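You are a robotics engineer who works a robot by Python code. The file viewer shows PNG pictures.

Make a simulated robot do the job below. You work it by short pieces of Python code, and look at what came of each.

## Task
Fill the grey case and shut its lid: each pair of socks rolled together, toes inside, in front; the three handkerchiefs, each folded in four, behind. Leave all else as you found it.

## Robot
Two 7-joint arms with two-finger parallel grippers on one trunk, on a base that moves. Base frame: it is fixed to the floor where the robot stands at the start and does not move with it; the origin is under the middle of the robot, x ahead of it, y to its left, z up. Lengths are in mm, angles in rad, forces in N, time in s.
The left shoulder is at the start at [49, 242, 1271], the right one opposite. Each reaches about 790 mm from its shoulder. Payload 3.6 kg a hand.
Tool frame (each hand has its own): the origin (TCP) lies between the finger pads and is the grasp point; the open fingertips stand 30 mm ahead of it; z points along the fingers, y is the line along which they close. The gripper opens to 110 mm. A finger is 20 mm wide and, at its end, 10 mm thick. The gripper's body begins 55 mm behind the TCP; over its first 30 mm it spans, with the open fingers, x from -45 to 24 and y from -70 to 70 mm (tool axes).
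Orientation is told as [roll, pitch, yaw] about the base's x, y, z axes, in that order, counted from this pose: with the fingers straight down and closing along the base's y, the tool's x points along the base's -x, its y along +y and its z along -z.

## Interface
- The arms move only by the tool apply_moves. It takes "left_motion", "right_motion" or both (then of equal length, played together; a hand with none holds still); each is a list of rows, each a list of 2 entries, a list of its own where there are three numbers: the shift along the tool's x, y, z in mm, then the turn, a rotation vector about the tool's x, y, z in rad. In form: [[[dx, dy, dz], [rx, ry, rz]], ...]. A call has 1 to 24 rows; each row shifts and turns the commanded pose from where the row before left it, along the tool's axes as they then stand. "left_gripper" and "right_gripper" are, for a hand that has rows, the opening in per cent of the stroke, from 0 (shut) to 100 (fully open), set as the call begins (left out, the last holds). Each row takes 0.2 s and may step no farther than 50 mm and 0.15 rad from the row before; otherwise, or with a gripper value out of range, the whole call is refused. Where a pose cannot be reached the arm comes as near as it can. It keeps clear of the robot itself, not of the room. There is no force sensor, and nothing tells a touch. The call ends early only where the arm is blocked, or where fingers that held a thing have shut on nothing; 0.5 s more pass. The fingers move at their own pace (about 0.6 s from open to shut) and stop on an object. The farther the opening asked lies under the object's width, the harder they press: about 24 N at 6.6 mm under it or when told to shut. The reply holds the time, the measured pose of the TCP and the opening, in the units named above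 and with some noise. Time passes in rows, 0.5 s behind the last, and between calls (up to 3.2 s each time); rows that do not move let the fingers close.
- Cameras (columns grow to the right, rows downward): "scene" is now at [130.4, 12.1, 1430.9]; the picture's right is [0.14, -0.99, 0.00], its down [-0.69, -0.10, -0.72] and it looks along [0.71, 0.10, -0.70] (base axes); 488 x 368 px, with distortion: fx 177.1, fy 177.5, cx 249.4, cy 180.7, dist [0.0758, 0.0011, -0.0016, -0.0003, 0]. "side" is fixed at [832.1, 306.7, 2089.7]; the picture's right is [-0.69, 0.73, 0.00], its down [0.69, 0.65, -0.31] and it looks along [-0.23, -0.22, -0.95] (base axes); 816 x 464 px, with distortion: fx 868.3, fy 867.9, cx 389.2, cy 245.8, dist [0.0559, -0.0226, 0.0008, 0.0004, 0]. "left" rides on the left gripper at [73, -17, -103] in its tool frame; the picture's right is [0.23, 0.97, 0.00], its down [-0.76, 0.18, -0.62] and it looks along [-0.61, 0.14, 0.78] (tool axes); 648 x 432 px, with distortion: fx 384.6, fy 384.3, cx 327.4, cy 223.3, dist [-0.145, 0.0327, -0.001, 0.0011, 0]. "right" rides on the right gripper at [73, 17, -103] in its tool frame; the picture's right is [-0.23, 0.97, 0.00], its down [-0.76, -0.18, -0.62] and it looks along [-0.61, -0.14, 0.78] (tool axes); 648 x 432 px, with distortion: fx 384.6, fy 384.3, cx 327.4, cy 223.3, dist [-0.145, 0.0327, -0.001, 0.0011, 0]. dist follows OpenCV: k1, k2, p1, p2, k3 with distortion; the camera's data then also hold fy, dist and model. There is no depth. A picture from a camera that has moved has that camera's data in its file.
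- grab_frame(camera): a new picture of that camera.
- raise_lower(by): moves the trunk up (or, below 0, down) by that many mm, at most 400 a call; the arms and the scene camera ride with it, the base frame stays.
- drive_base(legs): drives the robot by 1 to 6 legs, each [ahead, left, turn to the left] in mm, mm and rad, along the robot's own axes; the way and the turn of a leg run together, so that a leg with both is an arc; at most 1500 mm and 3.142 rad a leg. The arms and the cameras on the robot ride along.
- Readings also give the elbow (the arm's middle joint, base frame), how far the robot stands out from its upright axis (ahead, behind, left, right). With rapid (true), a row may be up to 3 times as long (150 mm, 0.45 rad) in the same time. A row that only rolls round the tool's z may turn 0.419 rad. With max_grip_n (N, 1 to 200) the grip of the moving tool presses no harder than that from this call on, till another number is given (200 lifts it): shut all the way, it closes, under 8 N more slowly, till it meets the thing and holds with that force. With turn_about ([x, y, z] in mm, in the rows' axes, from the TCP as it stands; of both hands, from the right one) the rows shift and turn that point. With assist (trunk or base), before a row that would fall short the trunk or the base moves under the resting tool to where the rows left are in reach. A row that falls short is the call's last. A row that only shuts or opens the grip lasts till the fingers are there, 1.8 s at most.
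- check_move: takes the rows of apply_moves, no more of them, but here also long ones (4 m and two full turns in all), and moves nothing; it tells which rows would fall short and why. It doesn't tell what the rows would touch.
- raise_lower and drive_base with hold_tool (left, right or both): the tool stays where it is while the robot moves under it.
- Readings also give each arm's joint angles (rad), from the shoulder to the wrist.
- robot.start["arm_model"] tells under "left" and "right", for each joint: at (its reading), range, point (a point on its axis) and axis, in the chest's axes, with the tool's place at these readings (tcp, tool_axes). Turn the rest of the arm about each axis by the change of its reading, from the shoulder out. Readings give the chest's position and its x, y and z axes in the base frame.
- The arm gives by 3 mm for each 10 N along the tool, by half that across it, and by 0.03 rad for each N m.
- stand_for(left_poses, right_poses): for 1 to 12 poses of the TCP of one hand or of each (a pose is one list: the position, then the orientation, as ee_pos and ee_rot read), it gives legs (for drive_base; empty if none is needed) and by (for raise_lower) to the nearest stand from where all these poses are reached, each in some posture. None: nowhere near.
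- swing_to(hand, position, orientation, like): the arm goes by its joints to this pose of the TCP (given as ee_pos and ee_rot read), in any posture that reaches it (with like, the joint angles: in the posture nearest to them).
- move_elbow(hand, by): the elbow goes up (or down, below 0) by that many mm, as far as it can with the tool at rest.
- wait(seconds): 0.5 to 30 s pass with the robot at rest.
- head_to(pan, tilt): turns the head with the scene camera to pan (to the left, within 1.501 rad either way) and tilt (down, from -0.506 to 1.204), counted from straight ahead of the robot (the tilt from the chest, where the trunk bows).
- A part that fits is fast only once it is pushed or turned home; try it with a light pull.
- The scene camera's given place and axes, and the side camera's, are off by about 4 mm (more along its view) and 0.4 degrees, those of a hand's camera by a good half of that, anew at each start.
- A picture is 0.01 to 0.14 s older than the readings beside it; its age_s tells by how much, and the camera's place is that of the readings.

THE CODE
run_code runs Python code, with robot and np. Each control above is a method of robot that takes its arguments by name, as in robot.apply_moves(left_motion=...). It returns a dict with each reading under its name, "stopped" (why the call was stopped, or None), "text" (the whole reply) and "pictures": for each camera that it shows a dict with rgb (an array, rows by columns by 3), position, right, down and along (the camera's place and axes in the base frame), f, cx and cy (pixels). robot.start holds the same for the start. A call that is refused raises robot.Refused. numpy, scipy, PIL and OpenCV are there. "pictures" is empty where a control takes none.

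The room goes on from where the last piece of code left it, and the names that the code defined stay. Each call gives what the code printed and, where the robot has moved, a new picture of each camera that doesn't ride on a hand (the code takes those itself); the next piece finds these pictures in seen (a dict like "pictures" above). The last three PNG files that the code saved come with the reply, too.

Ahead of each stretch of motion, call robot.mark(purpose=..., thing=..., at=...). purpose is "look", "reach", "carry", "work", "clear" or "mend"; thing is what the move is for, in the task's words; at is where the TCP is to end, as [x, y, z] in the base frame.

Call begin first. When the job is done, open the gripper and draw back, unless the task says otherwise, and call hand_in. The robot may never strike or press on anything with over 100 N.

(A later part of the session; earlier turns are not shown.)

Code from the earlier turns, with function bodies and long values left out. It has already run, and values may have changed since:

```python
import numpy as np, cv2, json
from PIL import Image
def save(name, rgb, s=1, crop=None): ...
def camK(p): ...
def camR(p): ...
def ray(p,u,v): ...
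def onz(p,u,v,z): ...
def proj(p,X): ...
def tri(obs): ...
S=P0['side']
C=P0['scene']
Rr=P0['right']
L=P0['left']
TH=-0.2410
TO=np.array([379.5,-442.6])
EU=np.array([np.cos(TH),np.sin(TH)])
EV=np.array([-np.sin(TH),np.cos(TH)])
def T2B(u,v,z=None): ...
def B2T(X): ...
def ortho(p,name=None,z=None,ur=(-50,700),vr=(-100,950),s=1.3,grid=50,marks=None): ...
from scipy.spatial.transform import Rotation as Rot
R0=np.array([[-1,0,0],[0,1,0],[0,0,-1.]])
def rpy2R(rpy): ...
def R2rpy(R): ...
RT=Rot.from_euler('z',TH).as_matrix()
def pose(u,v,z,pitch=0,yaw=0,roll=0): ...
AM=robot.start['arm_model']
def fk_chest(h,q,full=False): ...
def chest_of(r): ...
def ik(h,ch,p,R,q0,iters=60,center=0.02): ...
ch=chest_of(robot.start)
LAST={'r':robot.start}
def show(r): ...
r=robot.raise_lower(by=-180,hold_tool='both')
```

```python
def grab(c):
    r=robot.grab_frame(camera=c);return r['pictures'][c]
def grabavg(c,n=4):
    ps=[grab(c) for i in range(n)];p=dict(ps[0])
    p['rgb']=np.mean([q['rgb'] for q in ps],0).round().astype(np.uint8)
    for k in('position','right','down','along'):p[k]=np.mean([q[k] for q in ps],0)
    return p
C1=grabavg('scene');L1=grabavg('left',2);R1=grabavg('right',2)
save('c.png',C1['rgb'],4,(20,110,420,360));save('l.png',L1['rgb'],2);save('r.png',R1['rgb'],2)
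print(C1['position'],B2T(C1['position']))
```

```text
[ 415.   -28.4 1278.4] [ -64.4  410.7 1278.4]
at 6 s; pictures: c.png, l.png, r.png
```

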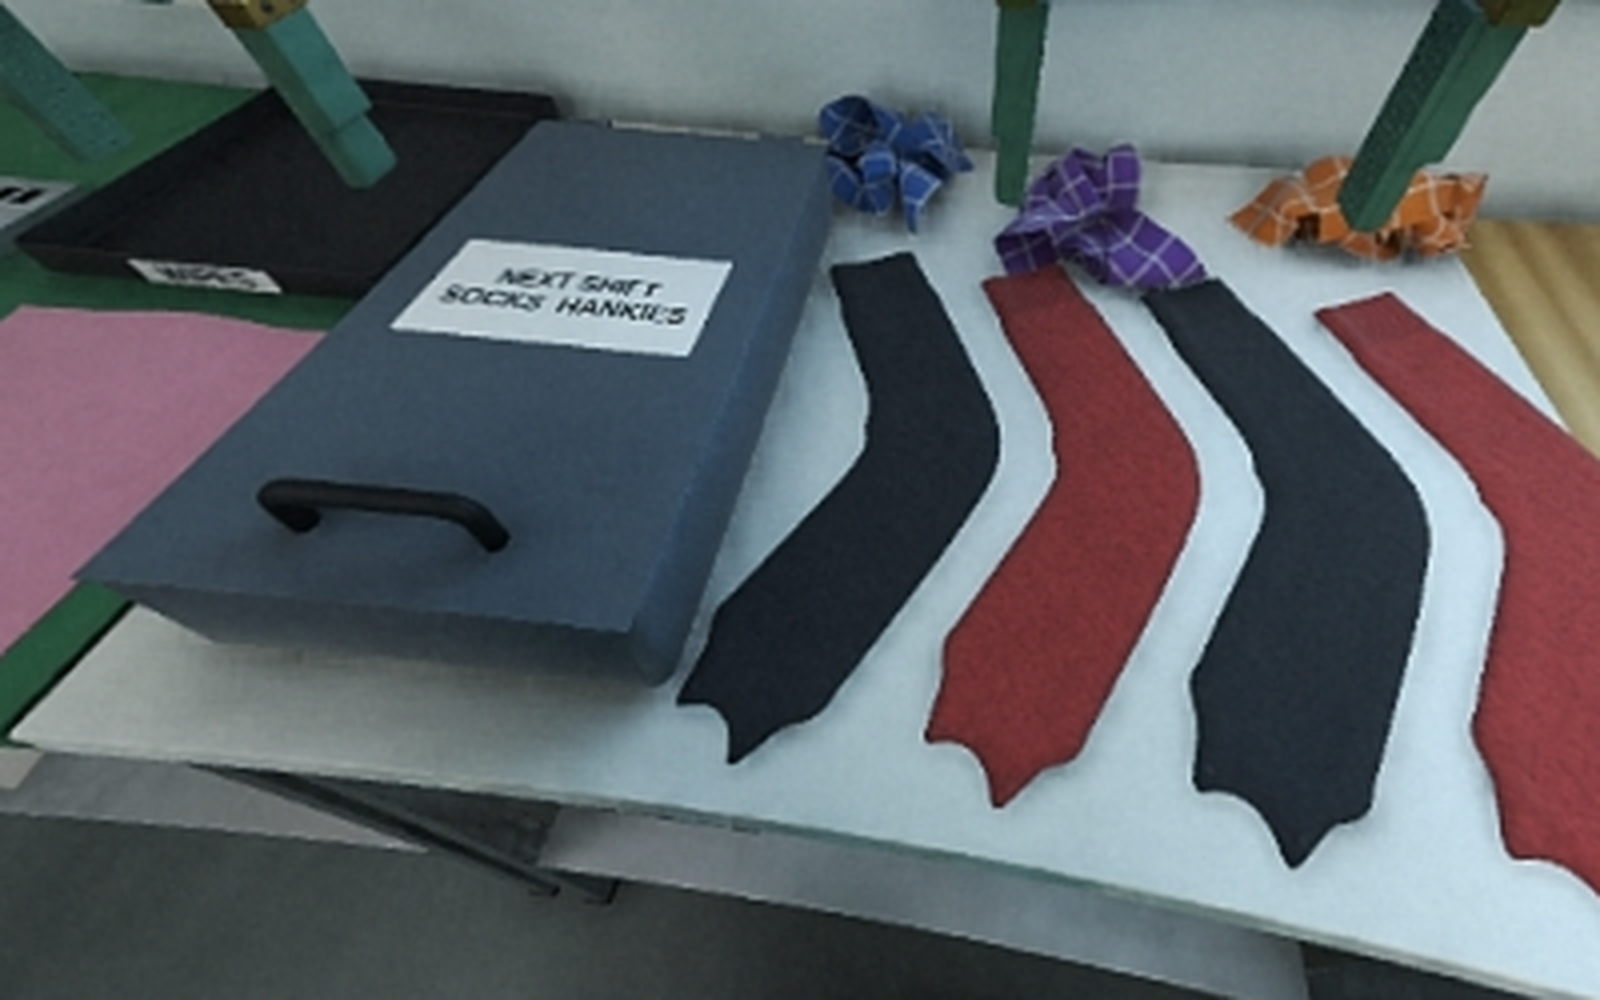

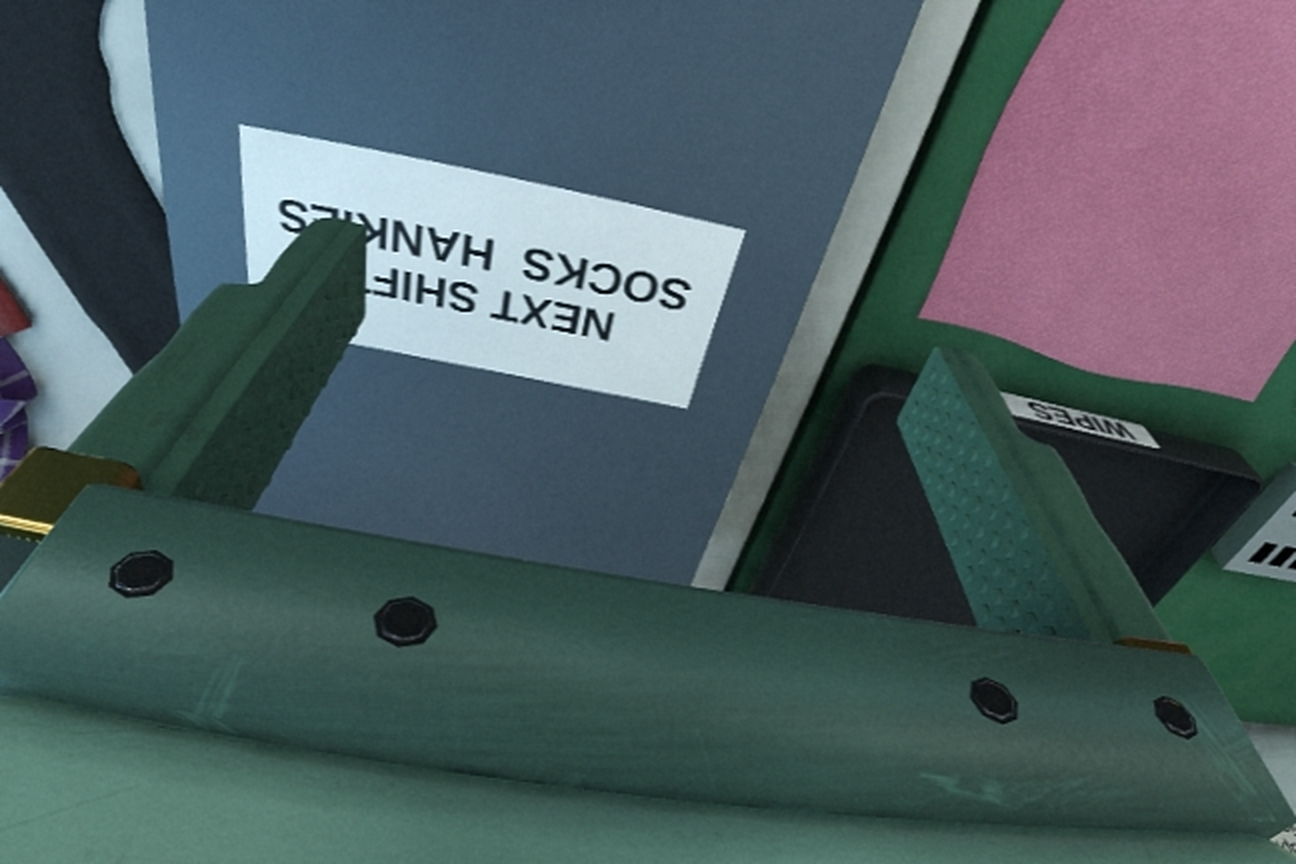

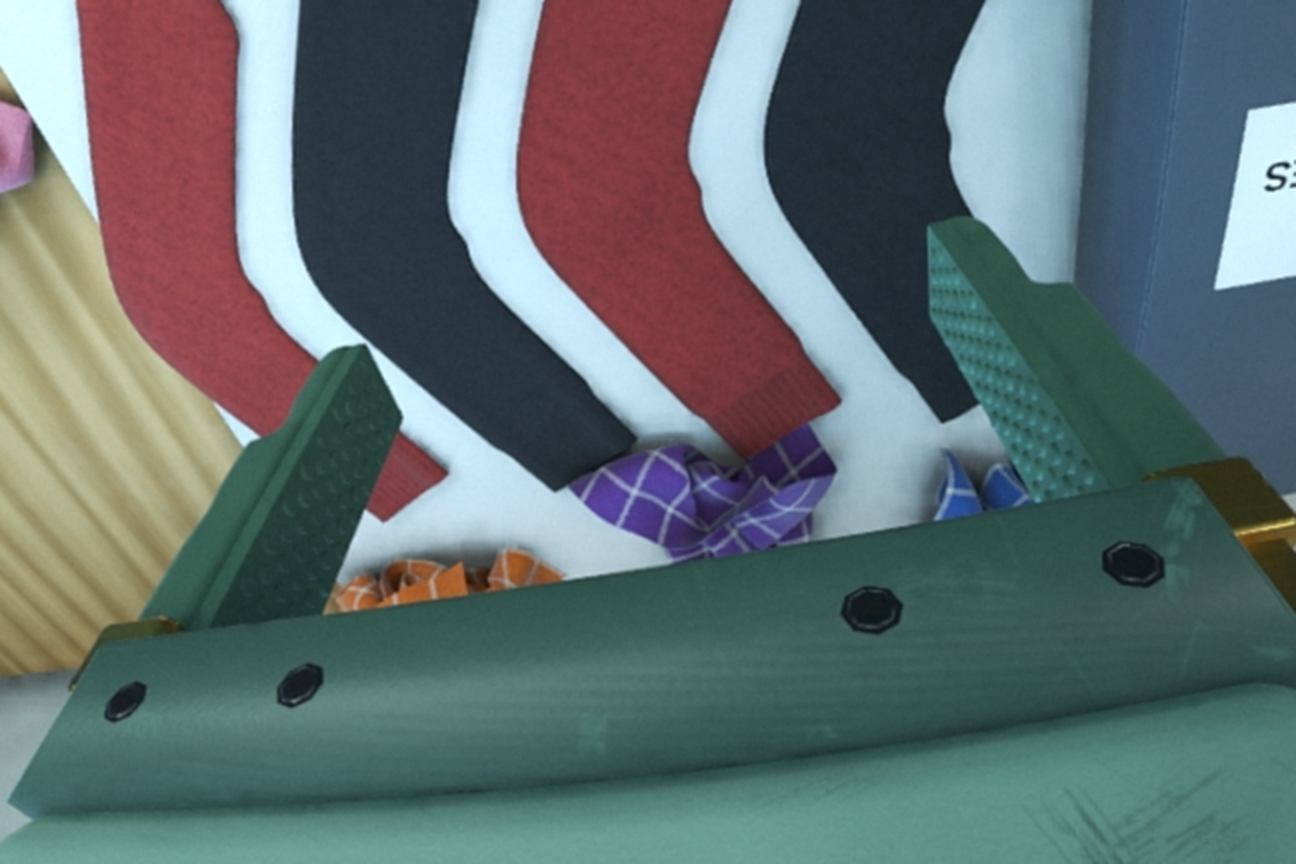

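```python
from scipy.optimize import least_squares
IM={'S':(S,'side'),'C':(C,'scene'),'R':(Rr,'right'),'L':(L,'left'),'C1':(C1,'scene'),'L1':(L1,'left'),'R1':(R1,'right')}
def s2(x,y):return (x/2-.5,y/2-.5)
def s3(x,y):return (x/3-.5,y/3-.5)
def c6(x,y):return (170+x/6-.5,110+y/6-.5)
def c4(x,y):return (20+x/4-.5,110+y/4-.5)
OBS={
'r1cl':dict(S=s2(149,369),C=c6(1126,430),C1=c4(1314,313),R1=s2(447,473)),
'r1cr':dict(S=s2(66,323),C=c6(1228,426),C1=c4(1391,292),R1=s2(384,521)),
'r2cl':dict(S=s2(321,662),C1=c4(983,283),R1=s2(841,404)),
'b2cr':dict(S=s2(321,768),C1=c4(911,252),R1=s2(944,423)),
'b1cr':dict(S=s2(146,463),C1=c4(1216,278),R1=s2(556,491)),
'labFR':dict(S=s2(654,716),C1=c4(689,356),L1=s2(239,124),R1=s2(1248,110),C=c6(490,350)),
'labBR':dict(S=s2(538,789),C1=c4(733,263),R1=s2(1214,290),C=c6(530,277)),
'labFL':dict(C1=c4(390,328),L1=s2(746,231),C=c6(250,292)),
'labBL':dict(C1=c4(469,240),L1=s2(688,409),C=c6(302,227)),
'r1t1':dict(S=s2(541,109),C=c6(1222,912),R=s2(178,210)),
'r1t2':dict(S=s2(541,158),C=c6(1130,838),R=s2(246,244)),
'b1t1':dict(S=s2(630,238),C=c6(940,810),R=s2(403,204),C1=c4(1297,868)),
'b1t2':dict(S=s2(631,288),C=c6(870,748),R=s2(474,241),C1=c4(1197,789)),
'r2t1':dict(S=s2(724,372),C=c6(701,726),R=s2(648,204),C1=c4(1000,808)),
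'r2t2':dict(S=s2(725,427),C=c6(648,674),R=s2(714,243),C1=c4(925,740)),
'b2t1':dict(S=s2(822,514),C=c6(495,655),R=s2(892,210),L=s2(54,149),C1=c4(733,765)),
'b2t2':dict(C=c6(451,607),L=s2(121,215),C1=c4(677,703)),
'lidFR':dict(S=s2(826,548),L=s2(32,304),C1=c4(632,632)),
'lidFL':dict(S=s2(1053,877),L=s2(565,504),C1=c4(72,579),C=c6(90,410)),
'tabFL':dict(S=s2(1135,922),L=s2(696,378),C1=c4(8,738),C=c6(14,520)),
'tabFR':dict(S=s2(493,4),R=s2(8,186),C=s3(1259,853)),
}
cams=['side','scene','left','right']
CAL={c:np.zeros(6) for c in cams}
def corr(p,d):
    q=dict(p);R=camR(p);q['position']=np.array(p['position'])+R.T@d[:3]
    Rn=Rot.from_rotvec(d[3:]).as_matrix().T@R
    q['right'],q['down'],q['along']=Rn;return q
names=list(OBS)
X0=np.array([tri([(IM[k][0],*uv) for k,uv in OBS[n].items()])[0] for n in names])
def res(x):
    d={c:x[6*i:6*i+6] for i,c in enumerate(cams)};X=x[24:].reshape(-1,3);out=[]
    cp={k:corr(p,d[c]) for k,(p,c) in IM.items()}
    for n,Xn in zip(names,X):
        for k,uv in OBS[n].items():
            out+=list((proj(cp[k],Xn)[0]-uv)/(0.5 if k in('S','C','C1') else 1.2))
    for c in cams:
        s=1 if c in('side','scene') else .7
        out+=list(d[c][:3]/(np.array([3,3,5])*s))+list(d[c][3:]/(0.005*s))
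    return np.array(out)
sol=least_squares(res,np.r_[np.zeros(24),X0.ravel()],loss='soft_l1',x_scale=np.r_[np.tile([1,1,1,.002,.002,.002],4),np.ones(X0.size)])
print(np.sqrt(np.mean(sol.fun**2)))
for i,c in enumerate(cams): CAL[c]=sol.x[6*i:6*i+6];print(c,CAL[c].round(4))
for n,Xn in zip(names,sol.x[24:].reshape(-1,3)):print(n,B2T(Xn))
cp={k:corr(p,CAL[c]) for k,(p,c) in IM.items()}
def triT(obs):
    X,e=tri(obs);return B2T(X),e
print('post R base',triT([(cp['C1'],*c4(497,543)),(cp['C'],*c6(345,447))]))
print('post L base',triT([(cp['C1'],*c4(305,522)),(cp['C'],*c6(217,409)),(cp['L'],*s2(388,494))]))
print('bar mid',triT([(cp['C1'],*c4(371,496)),(cp['S'],*s2(897,728)),(cp['C'],*c6(275,389))]))
print('lid back',B2T(onz(cp['C1'],*c4(541,121),928)),B2T(onz(cp['C1'],*c4(826,141),928)),B2T(onz(cp['S'],*s2(296,882),928)))
```

```text
0.5606510620967666
side [-0.5285 -0.4189 -0.1518  0.001   0.0025  0.0027]
scene [ 2.9750e-01 -1.8415e+00 -7.4669e+00 -3.9000e-03  2.3000e-03  7.2000e-03]
left [ 5.2410e-01 -4.0400e+00  5.2644e+00  2.8000e-03  2.6000e-03  1.1000e-03]
right [ 0.2484  1.2773 -0.5868 -0.0013  0.0039 -0.0021]
r1cl [384.5 141.3 845.7]
r1cr [420.6  71.3 843.2]
r2cl [384.4 416.1 846.1]
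b2cr [421.  484.  842.9]
b1cr [421.1 208.6 843.3]
labFR [206.5 599.2 926.4]
labBR [296.8 598.9 928.3]
labFL [208.7 801.1 924.3]
labBL [296.4 800.  928.2]
r1t1 [ 15.4 105.5 839.6]
r1t2 [ 38.5 145.4 841.9]
b1t1 [ 15.4 243.7 839.7]
b1t2 [ 37.7 283.8 842.8]
r2t1 [ 15.  382.4 841.3]
r2t2 [ 38.3 421.5 840.8]
b2t1 [ 15.  520.1 841.6]
b2t2 [ 37.8 559.3 843.3]
lidFR [ 43.5 563.8 927.2]
lidFL [ 43.2 832.1 927.2]
tabFL [ -3.5 887.7 837.9]
tabFR [ -2.4  -2.9 838. ]
post R base (array([ 77.4, 650.8, 926.9]), [0.7, 0.7])
post L base (array([ 76.6, 748.4, 930. ]), [0.4, 0.7, 0.4])
bar mid (array([ 79.2, 699.6, 961.4]), [0.9, 0.4, 0.8])
lid back [457.9 830.4 928. ] [464.1 567.7 928. ] [458.7 564.6 928. ]
at 6 s; pictures: none, as the robot has not moved
```

```python
from scipy.interpolate import CubicSpline, PchipInterpolator
from scipy.spatial.transform import Slerp, RotationSpline
def unit(a):a=np.array(a,float);return a/np.linalg.norm(a)
def ori(z,y):
    z=unit(z);y=np.array(y,float);y=unit(y-z*(y@z));return np.array([np.cross(y,z),y,z]).T
def measT(r,h):
    d=np.array(r[h+'_ee_pos'][:2])-TO
    return np.array([d@EU,d@EV,r[h+'_ee_pos'][2]]),RT.T@rpy2R(r[h+'_ee_rot'])
CUR={}
def sync(r,hs=('left','right')):
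    for h in hs:CUR[h]=measT(r,h)
sync(LAST['r'])
def ang(Ra,Rb):return np.linalg.norm(Rot.from_matrix(Ra.T@Rb).as_rotvec())
def dense(start,wps,smooth=True,n=400,ra=300.):
    P=[start[0]]+[np.array(w[0],float) for w in wps];Rs=[start[1]]
    for w in wps:Rs.append(Rs[-1] if w[1] is None else w[1])
    s=[0]
    for i in range(1,len(P)):s.append(s[-1]+max(np.linalg.norm(P[i]-P[i-1]),ra*ang(Rs[i-1],Rs[i]),1e-3))
    s=np.array(s);t=np.linspace(0,s[-1],n);P=np.array(P)
    pp=PchipInterpolator(s,P)(t) if smooth and len(P)>2 else np.stack([np.interp(t,s,P[:,k]) for k in range(3)],1)
    RR=Slerp(s,Rot.from_matrix(np.array(Rs)))(np.clip(t,0,s[-1]))
    return pp,RR
def cost(pp,RR,step,astep):
    d=np.linalg.norm(np.diff(pp,axis=0),axis=1)/step;a=(RR[:-1].inv()*RR[1:]).magnitude()/astep
    return np.r_[0,np.cumsum(np.maximum(np.maximum(d,a),1e-9))]
def prof(n,ease):
    w=np.ones(n)
    if ease and n>=3:w[0]=.6;w[-1]=.5
    return np.cumsum(w)/w.sum()
def nrows(c,ease):
    n=max(1,int(np.ceil(c-1e-6)))
    if ease and n>=3:n=int(np.ceil(c+.9))
    return n
def sample(pp,RR,c,n,ease):
    f=np.interp(prof(n,ease)*c[-1],c,np.arange(len(c)))
    P=np.stack([np.interp(f,np.arange(len(c)),pp[:,k]) for k in range(3)],1)
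    Rm=Slerp(np.arange(len(c)),RR)(np.clip(f,0,len(c)-1)).as_matrix()
    return list(zip(P,Rm))
def plan(left=None,right=None,step=45,astep=.14,ease=True,smooth=True,start=None,nmin=1):
    D={};n=nmin;start=start or CUR
    for h,w in(('left',left),('right',right)):
        if w is None:continue
        pp,RR=dense(start[h],w,smooth);c=cost(pp,RR,step,astep);D[h]=(pp,RR,c);n=max(n,nrows(c[-1],ease))
    return {h:sample(*D[h],n,ease) for h in D}
def ends(pl,start=None):
    e=dict(start or CUR);e.update({h:pl[h][-1] for h in pl});return e
def cat(*pls):
    out={};cur=dict(CUR);hs=set(h for p in pls for h in p)
    for p in pls:
        n=len(next(iter(p.values())))
        for h in hs:
            out.setdefault(h,[]);out[h]+=p[h] if h in p else [cur[h]]*n;cur[h]=out[h][-1]
    return out
def torows(start,poses):
    rows=[];p,R=start
    for q,Q in poses:
        rows.append([[float(x) for x in R.T@(q-p)],[float(x) for x in Rot.from_matrix(R.T@Q).as_rotvec()]]);p,R=q,Q
    return rows
def check(pl,pre=None):
    kw={}
    for h in pl:
        ps=pl[h]
        if len(ps)>24:
            idx=np.unique(np.linspace(0,len(ps)-1,24).round().astype(int));ps=[ps[i] for i in idx]
        kw[h+'_motion']=torows(CUR[h],ps)
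    t=robot.check_move(**kw)['text'];print('check:',t);return t
def go(pl,lg=None,rg=None,quiet=False,**kw):
    n=len(next(iter(pl.values())));nch=int(np.ceil(n/24));sz=int(np.ceil(n/nch))
    for i in range(0,n,sz):
        a=dict(kw)
        for h in pl:a[h+'_motion']=torows(CUR[h],pl[h][i:i+sz])
        if lg is not None:a['left_gripper']=float(np.clip(lg/1.1,0,100))
        if rg is not None:a['right_gripper']=float(np.clip(rg/1.1,0,100))
        r=robot.apply_moves(**a);LAST['r']=r
        for h in pl:CUR[h]=pl[h][i:i+sz][-1]
        extra=[l for l in r['text'].split('\n') if not l.startswith(('time_s','left_ee','right_ee','left_op','right_op','left_j','right_j','left_el','right_el','trunk travel','robot x','stands out','chest ','head pan'))]
        bad=r['stopped'] or any('reach' in l or 'short' in l for l in extra)
        if extra and any(l.strip() for l in extra):print('>>',extra)
        if bad:
            show(r);sync(r,list(pl));raise RuntimeError('stopped: %s'%r['stopped'])
    if not quiet:show(r)
    for h in pl:
        m=measT(r,h);e=m[0]-CUR[h][0]
        if np.linalg.norm(e)>2 or ang(m[1],CUR[h][1])>.02:print('  dev',h,e.round(1),round(ang(m[1],CUR[h][1]),3))
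    return r
def grip(lg=None,rg=None,n=1,**kw):
    pl={h:[CUR[h]]*n for h,g in(('left',lg),('right',rg)) if g is not None}
    return go(pl,lg,rg,**kw)
def mark(purpose,thing,p):robot.mark(purpose=purpose,thing=thing,at=[float(x) for x in T2B(*p)])
def simik(pl,every=3,q0=None,ch=None):
    r=LAST['r'];ch=ch or chest_of(r)
    for h in pl:
        q=np.array(q0[h] if q0 else r[h+'_joint angles'])
        for i,(p,R) in enumerate(pl[h]):
            q,e,ea,pts=ik(h,ch,T2B(*p),RT@R,q,iters=25)
            if i%every==0 or i==len(pl[h])-1 or e>2:print(h[0],i,p.round(),q.round(2),'err',round(e,1),round(ea,2),'elb',B2T(pts[3]).round())
D2R=np.pi/180
HG=np.array([460.,926.])
def lidpt(b,r,n,v):
    b*=D2R;return np.array([HG[0]-r*np.cos(b)+n*np.sin(b),v,HG[1]+r*np.sin(b)+n*np.cos(b)])
def hpose(b,a,ahead=12,tv=0):
    a*=D2R;R=ori([np.sin(a),-np.tan(tv*D2R),-np.cos(a)],[np.cos(a),0,np.sin(a)])
    return (lidpt(b,382,35,699)-ahead*R[:,2],R)
h0=hpose(0,-8)
pA=plan(left=[(h0[0]-55*h0[1][:,2],h0[1]),h0])
pB=plan(left=[hpose(b,-8+b*.5) for b in range(5,56,5)],start=ends(pA),step=35)
print(len(pA['left']),len(pB['left']))
check(cat(pA,pB));simik(cat(pA,pB))
```

```text
14 12
check: every row is in reach
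l 0 [ 164.  750. 1120.] [-0.02  2.16  0.52  1.93  2.79 -1.9   1.12] err 0.0 0.0 elb [ -89.  892. 1294.]
l 3 [ 141.  727. 1112.] [-0.03  2.13  0.58  2.03  2.83 -1.91  0.83] err 0.0 0.0 elb [ -90.  897. 1287.]
l 6 [ 120.  711. 1092.] [-0.04  2.11  0.58  2.13  2.82 -1.87  0.49] err 0.0 0.0 elb [ -90.  900. 1282.]
l 9 [ 101.  701. 1059.] [-0.08  2.09  0.56  2.24  2.76 -1.81  0.13] err 0.0 0.0 elb [ -86.  904. 1273.]
l 12 [ 82. 699. 994.] [-0.18  2.04  0.48  2.37  2.52 -1.65 -0.14] err 0.0 0.0 elb [ -74.  912. 1251.]
l 15 [  87.  699. 1025.] [-0.04  2.07  0.45  2.37  2.58 -1.65 -0.17] err 0.0 0.0 elb [ -92.  908. 1269.]
l 18 [ 120.  699. 1118.] [ 0.07  2.16  0.57  2.17  2.78 -1.8  -0.2 ] err 0.0 0.0 elb [-107.  891. 1301.]
l 21 [ 176.  699. 1198.] [-0.04  2.25  0.78  1.87  2.84 -1.93 -0.23] err 0.0 0.0 elb [ -84.  870. 1320.]
l 24 [ 252.  699. 1262.] [-0.27  2.37  1.04  1.5   2.77 -2.04 -0.28] err 0.0 0.0 elb [ -32.  841. 1326.]
l 25 [ 266.  699. 1270.] [-0.32  2.39  1.1   1.43  2.74 -2.07 -0.29] err 0.0 0.0 elb [ -21.  835. 1324.]
at 6 s; pictures: scene, side
```

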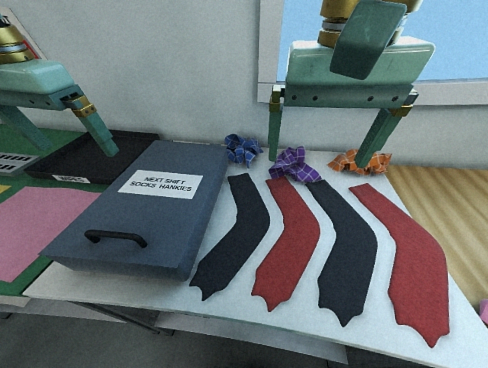

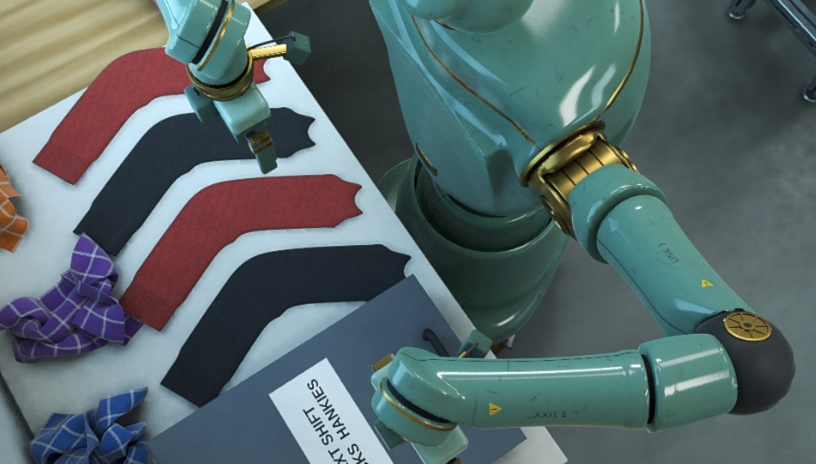

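```python
def fork(b,phi,r=180,w=30,ins=22,back=0,psi=0,sgn=1):
    B=b*D2R;d=np.array([-np.cos(B),0,np.sin(B)]);n=np.array([np.sin(B),0,np.cos(B)]);V=np.array([0,1.,0]);f=phi*D2R
    t=np.cos(f)*V+np.sin(f)*n;c=np.cos(f)*n-np.sin(f)*V
    t=np.cos(psi*D2R)*t-np.sin(psi*D2R)*d
    E=lidpt(b,r,1.5,564)
    gap=max(0,(w-ins*np.tan(f)-3/np.cos(f))/2)
    p=E-(30-ins+back)*t-(w/2-gap)*c
    return (p,ori(t,sgn*c))
for sgn in(1,-1):
    pR=plan(right=[fork(55,15,back=70,sgn=sgn),fork(55,15,sgn=sgn)])
    pS=plan(right=[fork(b,15+(b-55)*.7,sgn=sgn) for b in range(60,111,5)],start=ends(pR),step=25)
    check(cat(pR,pS));simik(cat(pR,pS))
```

```text
check: right hand would fall short: row 24 (row 24: joint 2 at its end (1 is at the shoulder); short by 4.0 mm and 0.017 rad; the last pose is in reach with the trunk moved by -50.0 mm; with assist the robot looks for a place from which the rows are in reach)
r 0 [ 162.  345. 1140.] [ 2.3   0.41 -1.5   1.76 -1.7   2.06 -2.39] err 0.0 0.0 elb [  98.   59. 1268.]
r 3 [ 208.  355. 1101.] [ 2.05  0.53 -1.44  1.72 -1.56  1.72 -2.21] err 0.0 0.0 elb [ 111.   23. 1200.]
r 6 [ 248.  377. 1077.] [ 1.79  0.57 -1.3   1.65 -1.45  1.42 -2.07] err 0.0 0.0 elb [ 116.   10. 1129.]
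r 9 [ 285.  410. 1065.] [ 1.53  0.53 -1.14  1.59 -1.34  1.11 -1.96] err 0.0 0.0 elb [ 116.   22. 1060.]
r 12 [ 318.  455. 1061.] [ 1.29  0.38 -0.98  1.52 -1.25  0.79 -1.87] err 0.0 0.0 elb [110.  63. 992.]
r 15 [ 349.  536. 1067.] [ 1.21  0.09 -0.9   1.29 -1.2   0.58 -1.9 ] err 0.0 0.0 elb [112. 152. 966.]
r 18 [ 377.  559. 1086.] [ 1.3   0.03 -0.98  1.2  -1.16  0.37 -1.63] err 0.0 0.0 elb [125. 172. 991.]
r 21 [ 427.  563. 1103.] [ 1.7   0.05 -1.54  1.1  -0.86 -0.13 -0.83] err 0.0 0.0 elb [ 152.  170. 1096.]
r 24 [ 480.  569. 1105.] [ 2.   -0.19 -2.06  0.77  0.05 -0.13 -0.87] err 0.0 0.0 elb [ 137.  241. 1173.]
r 25 [ 499.  571. 1102.] [ 2.05 -0.38 -2.5   0.5   0.19  0.08 -0.58] err 4.6 0.01 elb [ 119.  288. 1173.]
r 26 [ 509.  571. 1100.] [ 1.92 -0.38 -2.28  0.2  -0.61  0.31 -0.14] err 54.0 0.07 elb [ 122.  293. 1139.]
check: right hand would fall short: row 24 (row 24: joint 7 at its end (1 is at the shoulder); short by 4.0 mm and 0.017 rad; the last pose is in reach with the trunk moved by -50.0 mm; with assist the robot looks for a place from which the rows are in reach)
r 0 [ 160.  345. 1141.] [ 2.34  0.4  -1.52  1.81 -1.74  2.05 -2.43] err 0.0 0.0 elb [  92.   62. 1280.]
r 3 [ 195.  351. 1105.] [ 2.31  0.51 -1.6   2.02 -1.87  1.63 -2.38] err 0.0 0.0 elb [  87.   29. 1264.]
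r 6 [ 229.  365. 1082.] [ 2.26  0.6  -1.71  2.16 -2.12  1.23 -2.32] err 0.0 0.0 elb [  84.    4. 1242.]
r 9 [ 261.  388. 1068.] [ 2.12  0.65 -1.78  2.18 -2.5   0.86 -2.24] err 0.0 0.0 elb [  91.  -11. 1202.]
r 12 [ 291.  420. 1062.] [ 1.72  0.65 -1.54  2.04 -2.75  0.55 -2.46] err 0.0 0.0 elb [ 104.  -10. 1105.]
r 15 [ 320.  460. 1060.] [ 1.55  0.52 -1.47  1.74 -2.62  0.01 -2.72] err 0.0 0.0 elb [ 117.   26. 1057.]
r 18 [ 349.  536. 1067.] [ 1.62  0.22 -1.59  1.29 -2.45 -0.43 -2.76] err 0.0 0.0 elb [ 146.  115. 1070.]
r 21 [ 377.  559. 1086.] [ 1.6   0.13 -1.5   1.2  -2.41 -0.28 -2.75] err 0.0 0.0 elb [ 148.  144. 1066.]
r 24 [ 427.  563. 1103.] [ 1.57  0.03 -1.3   1.1  -2.56  0.09 -2.62] err 0.0 0.0 elb [ 147.  176. 1060.]
r 27 [ 480.  569. 1105.] [ 1.81 -0.14 -1.59  0.77 -2.4   0.25 -2.25] err 0.0 0.0 elb [ 144.  230. 1129.]
r 29 [ 509.  571. 1100.] [ 1.84 -0.38 -1.57  0.24 -1.56  0.37 -2.98] err 23.3 0.13 elb [ 118.  299. 1137.]
at 6 s; pictures: scene, side
```

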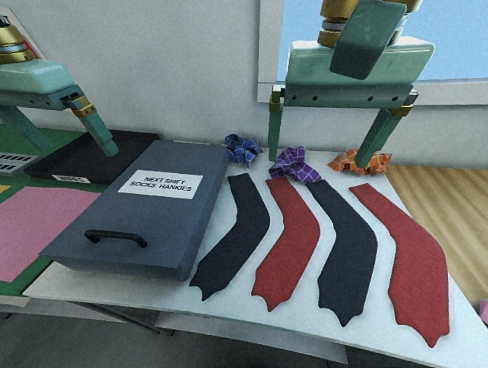

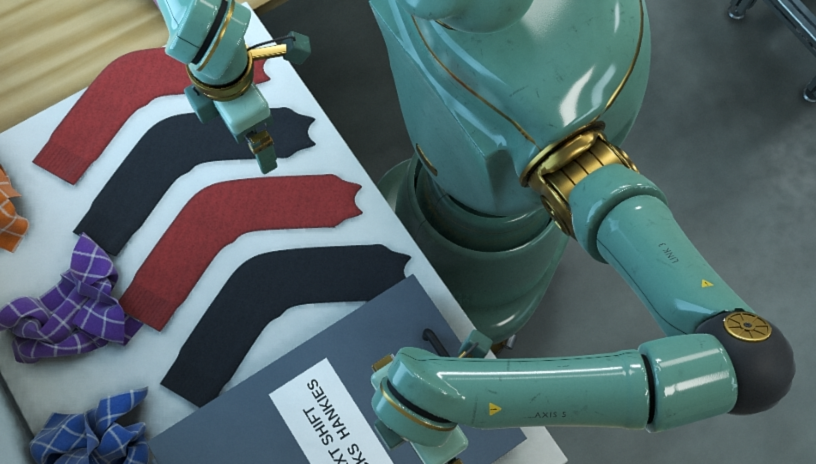

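```python
for rr,psi,k in((140,0,.7),(140,15,.7),(140,25,.7),(170,20,.8)):
    print(rr,psi,k)
    pR=plan(right=[fork(55,15,rr,back=70,psi=psi),fork(55,15,rr,psi=psi)])
    pS=plan(right=[fork(b,15+(b-55)*k,rr,psi=psi) for b in range(60,111,5)],start=ends(pR),step=25)
    check(cat(pR,pS));simik(cat(pR,pS),every=4)
```

```text
140 0 0.7
check: every row is in reach
r 0 [ 164.  345. 1137.] [ 2.29  0.41 -1.51  1.76 -1.71  2.06 -2.39] err 0.0 0.0 elb [  98.   59. 1266.]
r 4 [ 233.  361. 1075.] [ 1.94  0.55 -1.42  1.67 -1.54  1.6  -2.19] err 0.0 0.0 elb [ 116.   18. 1168.]
r 8 [ 292.  398. 1041.] [ 1.57  0.52 -1.2   1.53 -1.37  1.22 -2.09] err 0.0 0.0 elb [ 119.   24. 1071.]
r 12 [ 340.  455. 1029.] [ 1.24  0.32 -0.95  1.37 -1.23  0.87 -2.04] err 0.0 0.0 elb [109.  81. 979.]
r 16 [ 376.  557. 1038.] [ 1.21 -0.06 -0.83  1.02 -1.15  0.71 -2.17] err 0.0 0.0 elb [112. 195. 969.]
r 20 [ 419.  561. 1060.] [ 1.35 -0.02 -1.07  1.06 -1.07  0.19 -1.4 ] err 0.0 0.0 elb [ 129.  187. 1003.]
r 24 [ 473.  569. 1066.] [ 1.89 -0.15 -1.95  0.84  0.02 -0.21 -0.97] err 0.0 0.0 elb [ 144.  229. 1143.]
r 26 [ 495.  571. 1062.] [ 2.04 -0.38 -2.55  0.55  0.67  0.02 -0.91] err 14.7 0.07 elb [ 121.  287. 1168.]
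140 15 0.7
check: right hand would fall short: row 24 (row 24: joint 2 at its end (1 is at the shoulder); short by 10.0 mm and 0.07 rad; the last pose is in reach with the trunk moved by -50.0 mm; with assist the robot looks for a place from which the rows are in reach)
r 0 [ 160.  345. 1143.] [ 2.31  0.41 -1.5   1.76 -1.71  2.07 -2.38] err 0.0 0.0 elb [  96.   60. 1271.]
r 4 [ 214.  362. 1104.] [ 2.03  0.55 -1.41  1.74 -1.57  1.63 -2.04] err 0.0 0.0 elb [ 110.   17. 1193.]
r 8 [ 269.  400. 1074.] [ 1.72  0.57 -1.27  1.71 -1.51  1.16 -1.72] err 0.0 0.0 elb [ 116.   11. 1110.]
r 12 [ 324.  459. 1052.] [ 1.46  0.45 -1.2   1.61 -1.51  0.62 -1.37] err 0.0 0.0 elb [ 121.   45. 1038.]
r 16 [ 375.  558. 1040.] [ 1.42  0.11 -1.21  1.24 -1.43  0.35 -1.35] err 0.0 0.0 elb [ 136.  150. 1018.]
r 20 [ 418.  561. 1062.] [ 1.59  0.05 -1.35  1.13 -2.07  0.29 -0.12] err 0.0 0.0 elb [ 148.  169. 1066.]
r 24 [ 473.  569. 1068.] [ 1.79 -0.2  -1.48  0.66 -1.89  0.54  0.14] err 0.0 0.0 elb [ 140.  246. 1126.]
r 25 [ 488.  571. 1066.] [ 1.83 -0.38 -1.42  0.2  -1.65  0.66 -0.2 ] err 33.9 0.05 elb [ 119.  299. 1138.]
r 26 [ 496.  571. 1064.] [ 1.83 -0.38 -1.5   0.15 -1.58  0.71 -0.18] err 53.4 0.07 elb [ 119.  299. 1136.]
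140 25 0.7
check: right hand would fall short: row 23, 24 (row 23: joint 2 at its end (1 is at the shoulder); short by 16.0 mm and 0.14 rad; no clear posture reaches the last pose from here; it does with the base 100.0 mm ahead and 0.0 to the left; with assist the robot looks for a place from which the rows are in reach)
r 0 [ 159.  345. 1146.] [ 2.31  0.41 -1.5   1.76 -1.7   2.08 -2.37] err 0.0 0.0 elb [  95.   60. 1273.]
r 4 [ 208.  365. 1122.] [ 2.07  0.54 -1.39  1.76 -1.58  1.64 -1.93] err 0.0 0.0 elb [ 108.   19. 1205.]
r 8 [ 265.  411. 1094.] [ 1.79  0.56 -1.29  1.76 -1.61  1.13 -1.46] err 0.0 0.0 elb [ 119.   15. 1131.]
r 12 [ 328.  479. 1063.] [ 1.59  0.42 -1.33  1.67 -1.94  0.55 -0.73] err 0.0 0.0 elb [ 132.   54. 1071.]
r 16 [ 381.  559. 1046.] [ 1.57  0.12 -1.36  1.29 -2.05  0.4  -0.5 ] err 0.0 0.0 elb [ 147.  147. 1060.]
r 20 [ 432.  563. 1067.] [ 1.75 -0.02 -1.45  1.02 -2.01  0.53 -0.02] err 0.0 0.0 elb [ 151.  191. 1112.]
r 23 [ 474.  569. 1069.] [ 1.86 -0.38 -1.43  0.2  -1.6   0.81 -0.38] err 27.3 0.04 elb [ 118.  299. 1147.]
r 24 [ 489.  571. 1067.] [ 1.87 -0.38 -1.46  0.06 -1.58  0.91 -0.36] err 81.4 0.11 elb [ 118.  299. 1147.]
r 25 [ 497.  572. 1065.] [ 1.87 -0.29 -1.56  0.31 -1.64  0.91 -0.12] err 70.4 0.08 elb [ 130.  272. 1145.]
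170 20 0.8
check: right hand would fall short: row 23, 24 (row 23: joint 2 at its end (1 is at the shoulder); short by 18.0 mm and 0.122 rad; no clear posture reaches the last pose from here; it does with the base 100.0 mm ahead and 0.0 to the left; with assist the robot looks for a place from which the rows are in reach)
r 0 [ 158.  345. 1147.] [ 2.32  0.41 -1.5   1.76 -1.7   2.08 -2.38] err 0.0 0.0 elb [  95.   60. 1273.]
r 4 [ 200.  362. 1127.] [ 2.08  0.55 -1.39  1.77 -1.57  1.67 -1.99] err 0.0 0.0 elb [ 106.   18. 1208.]
r 8 [ 249.  402. 1106.] [ 1.81  0.58 -1.27  1.78 -1.55  1.2  -1.57] err 0.0 0.0 elb [ 115.    8. 1136.]
r 12 [ 303.  461. 1085.] [ 1.6   0.49 -1.27  1.74 -1.73  0.63 -1.01] err 0.0 0.0 elb [ 125.   35. 1077.]
r 16 [ 357.  558. 1065.] [ 1.55  0.16 -1.33  1.39 -1.97  0.34 -0.64] err 0.0 0.0 elb [ 145.  133. 1055.]
r 20 [ 411.  562. 1092.] [ 1.63  0.04 -1.27  1.2  -2.31  0.53  0.01] err 0.0 0.0 elb [ 150.  172. 1080.]
r 24 [ 479.  571. 1098.] [ 1.9  -0.36 -1.47  0.35 -1.77  0.72 -0.06] err 0.0 0.0 elb [ 119.  294. 1155.]
r 25 [ 498.  572. 1095.] [ 1.9  -0.38 -1.5   0.1  -1.67  0.83 -0.15] err 84.1 0.11 elb [ 117.  299. 1154.]
r 26 [ 507.  573. 1093.] [ 1.91 -0.29 -1.63  0.35 -1.72  0.85  0.1 ] err 75.7 0.09 elb [ 129.  272. 1155.]
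at 6 s; pictures: scene, side
```

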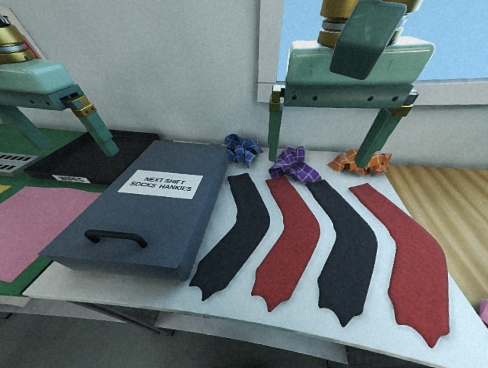

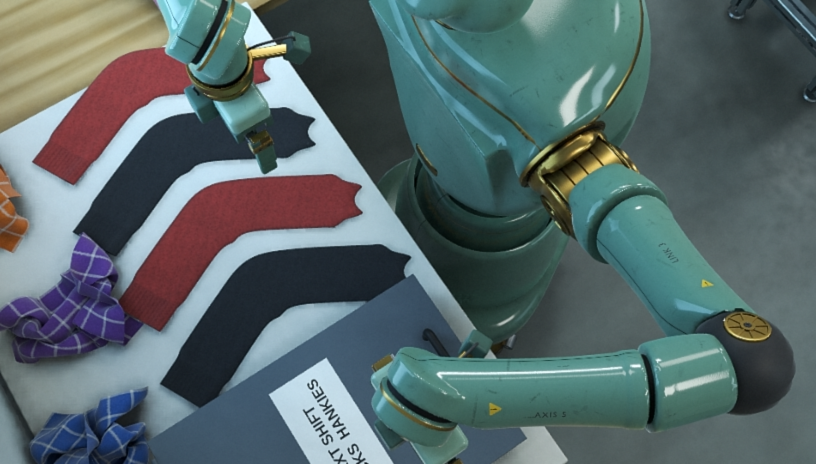

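```python
def G(c,n=2):return corr(grabavg(c,n),CAL[c])
def overlay(p,ptsT,name,s=2,crop=None):
    im=Image.fromarray(p['rgb']);x0=y0=0
    if crop:im=im.crop(crop);x0,y0=crop[:2]
    im=np.array(im.resize((int(im.width*s),int(im.height*s)),Image.LANCZOS))
    for X in ptsT:
        q=(proj(p,T2B(*X))[0]+.5-[x0,y0])*s
        cv2.drawMarker(im,(int(q[0]),int(q[1])),(255,255,0),cv2.MARKER_CROSS,12,1)
    Image.fromarray(im).save(name)
mark('reach','handle of the lid',h0[0])
go(pA,lg=44)
Lp=G('left');overlay(Lp,[(78,699,961),(78,680,961),(78,720,961),(78,740,961)],'l.png')
```

```text
>> ["left joints allow a turn about the tool's z of: [3.142, -3.665]"]
t=9.6 stopped=None
l: T[ 78.7 698.6 972.3] z[-0.14 -0.   -0.99] y[ 0.99 -0.   -0.14] open 44.3 q[-0.49  1.88  0.79  2.4   2.48 -1.83  0.03] elb[ -65.7  930.9 1193.2]
r: T[ 152.8  345.2 1148.8] z[-0.01 -0.   -1.  ] y[-0.  1. -0.] open 110.0 q[ 2.3   0.37 -1.45  1.76 -1.81  2.21 -2.45] elb[ 100.8   69.6 1268.9]
at 10 s; pictures: scene, side, l.png
```

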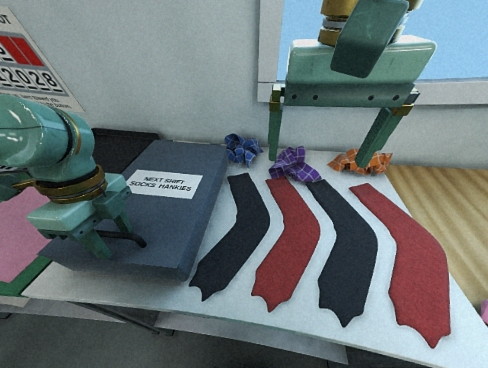

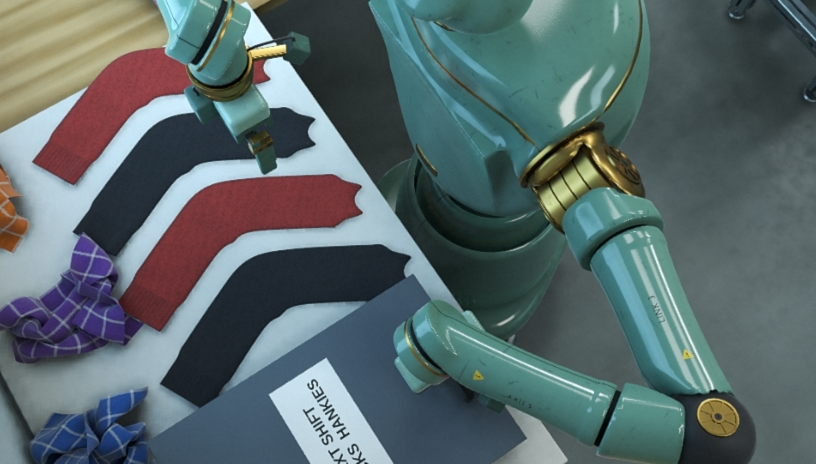

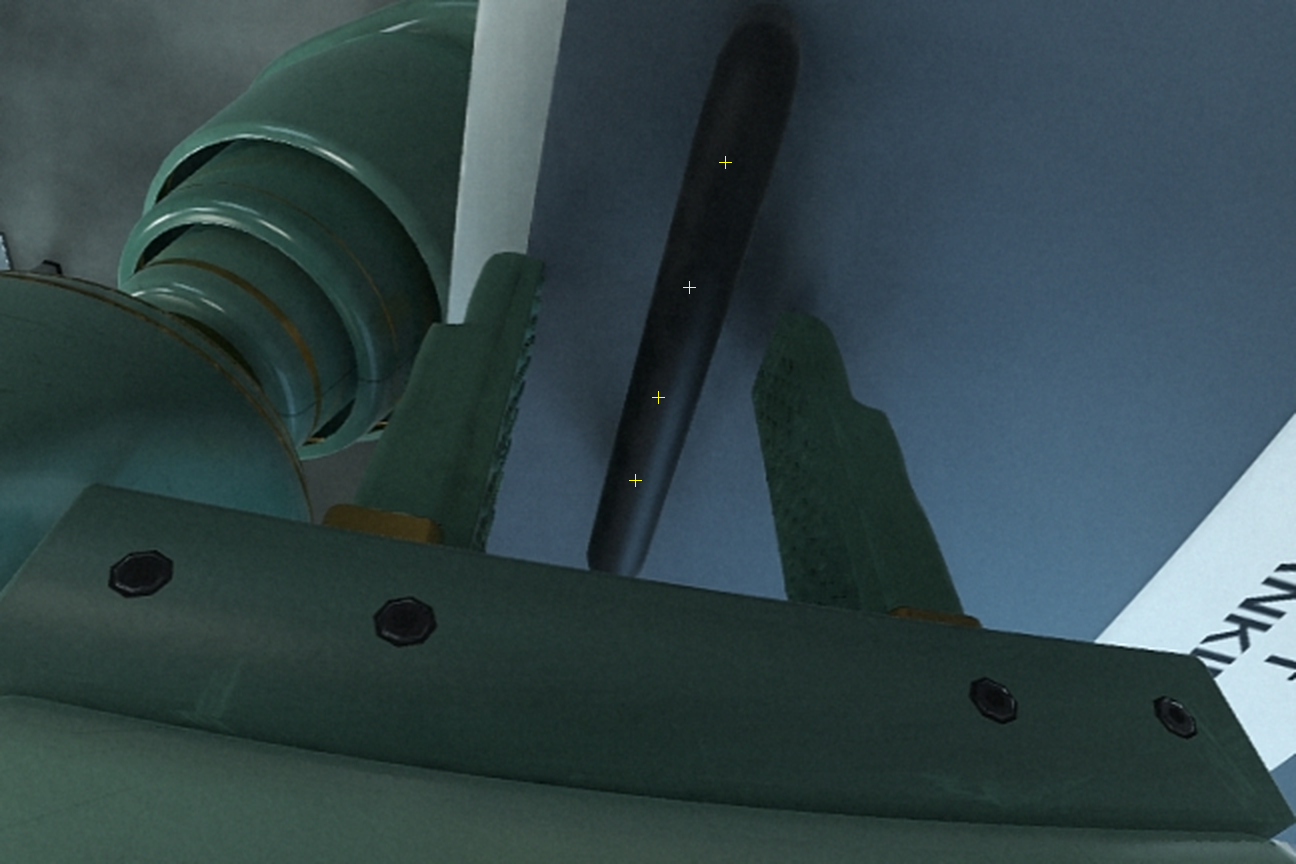

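```python
RF=145
mark('work','lid of the grey case',hpose(55,19.5)[0])
grip(lg=0,max_grip_n=20)
pB=plan(left=[hpose(b,-8+b*.5) for b in range(5,56,5)],right=[fork(55,15,RF,w=40,back=60)],step=35)
print(len(pB['left']));check(pB)
go(pB,rg=40)
Rp=G('right');overlay(Rp,[lidpt(55,r,1.5,564) for r in (50,100,145,200,250,300)],'r.png')
```

```text
>> ["left joints allow a turn about the tool's z of: [3.142, -3.665]"]
t=10.8 stopped=None
l: T[ 79.4 698.7 972.3] z[-0.14 -0.   -0.99] y[ 0.99 -0.   -0.14] open 11.8 q[-0.49  1.88  0.79  2.4   2.48 -1.83  0.03] elb[ -65.7  930.9 1193.2]
r: T[ 153.2  345.2 1148.5] z[-0.01 -0.   -1.  ] y[-0.  1. -0.] open 110.0 q[ 2.3   0.37 -1.45  1.76 -1.81  2.21 -2.45] elb[ 100.8   69.6 1268.9]
16
check: every row is in reach
>> ["left joints allow a turn about the tool's z of: [3.142, -3.491]", "right joints allow a turn about the tool's z of: [5.585, -0.873]", 'stopped in row 7 (left hand): the held thing left the tool; the commanded pose is now the measured one']
t=12.6 stopped=stopped in row 7 (left hand): the held thing left the tool; the commanded pose is now the measured one
l: T[ 121.1  699.5 1118.7] z[ 0.06 -0.01 -1.  ] y[ 1.   -0.01  0.06] open 0.0 q[-0.18  2.02  0.92  2.16  2.82 -2.04  0.03] elb[ -80.5  911.5 1254.9]
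r: T[ 239.9  411.  1099.7] z[-0.13  0.67 -0.73] y[0.42 0.71 0.57] open 40.1 q[ 1.74  0.41 -1.11  1.61 -1.69  1.64 -2.03] elb[ 136.4   54.5 1116.8]
Traceback (most recent call last):
  File "code14", line 7, in <module>
    go(pB,rg=40)
    ~~^^^^^^^^^^
  File "code10", line 81, in go
    show(r);sync(r,list(pl));raise RuntimeError('stopped: %s'%r['stopped'])
                             ^^^^^^^^^^^^^^^^^^^^^^^^^^^^^^^^^^^^^^^^^^^^^^
RuntimeError: stopped: stopped in row 7 (left hand): the held thing left the tool; the commanded pose is now the measured one
at 13 s; pictures: scene, side
```

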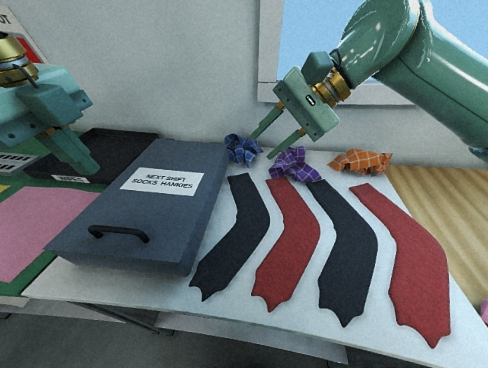

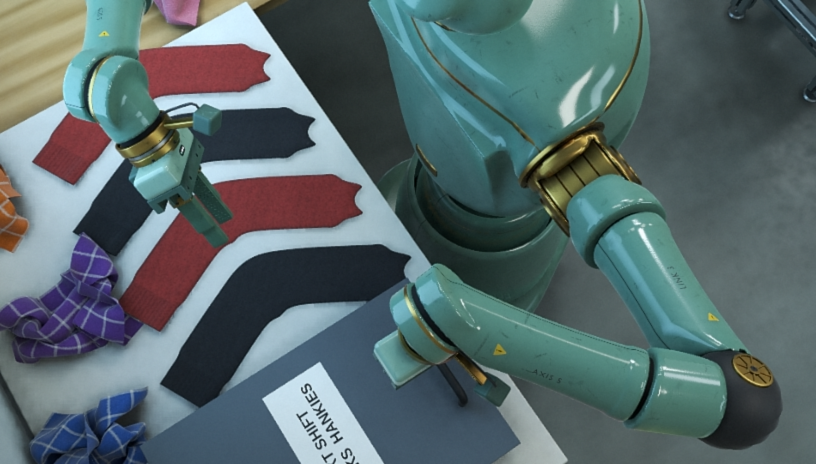

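```python
C2=G('scene',4);S2=G('side',3);L2=G('left');R2=G('right')
save('c.png',C2['rgb'],5,(20,120,260,310));ortho(S2,'o.png',z=927.5,ur=(0,500),vr=(450,900),s=2.2);save('l.png',L2['rgb'],2)
```

```text
at 13 s; pictures: c.png, o.png, l.png
```

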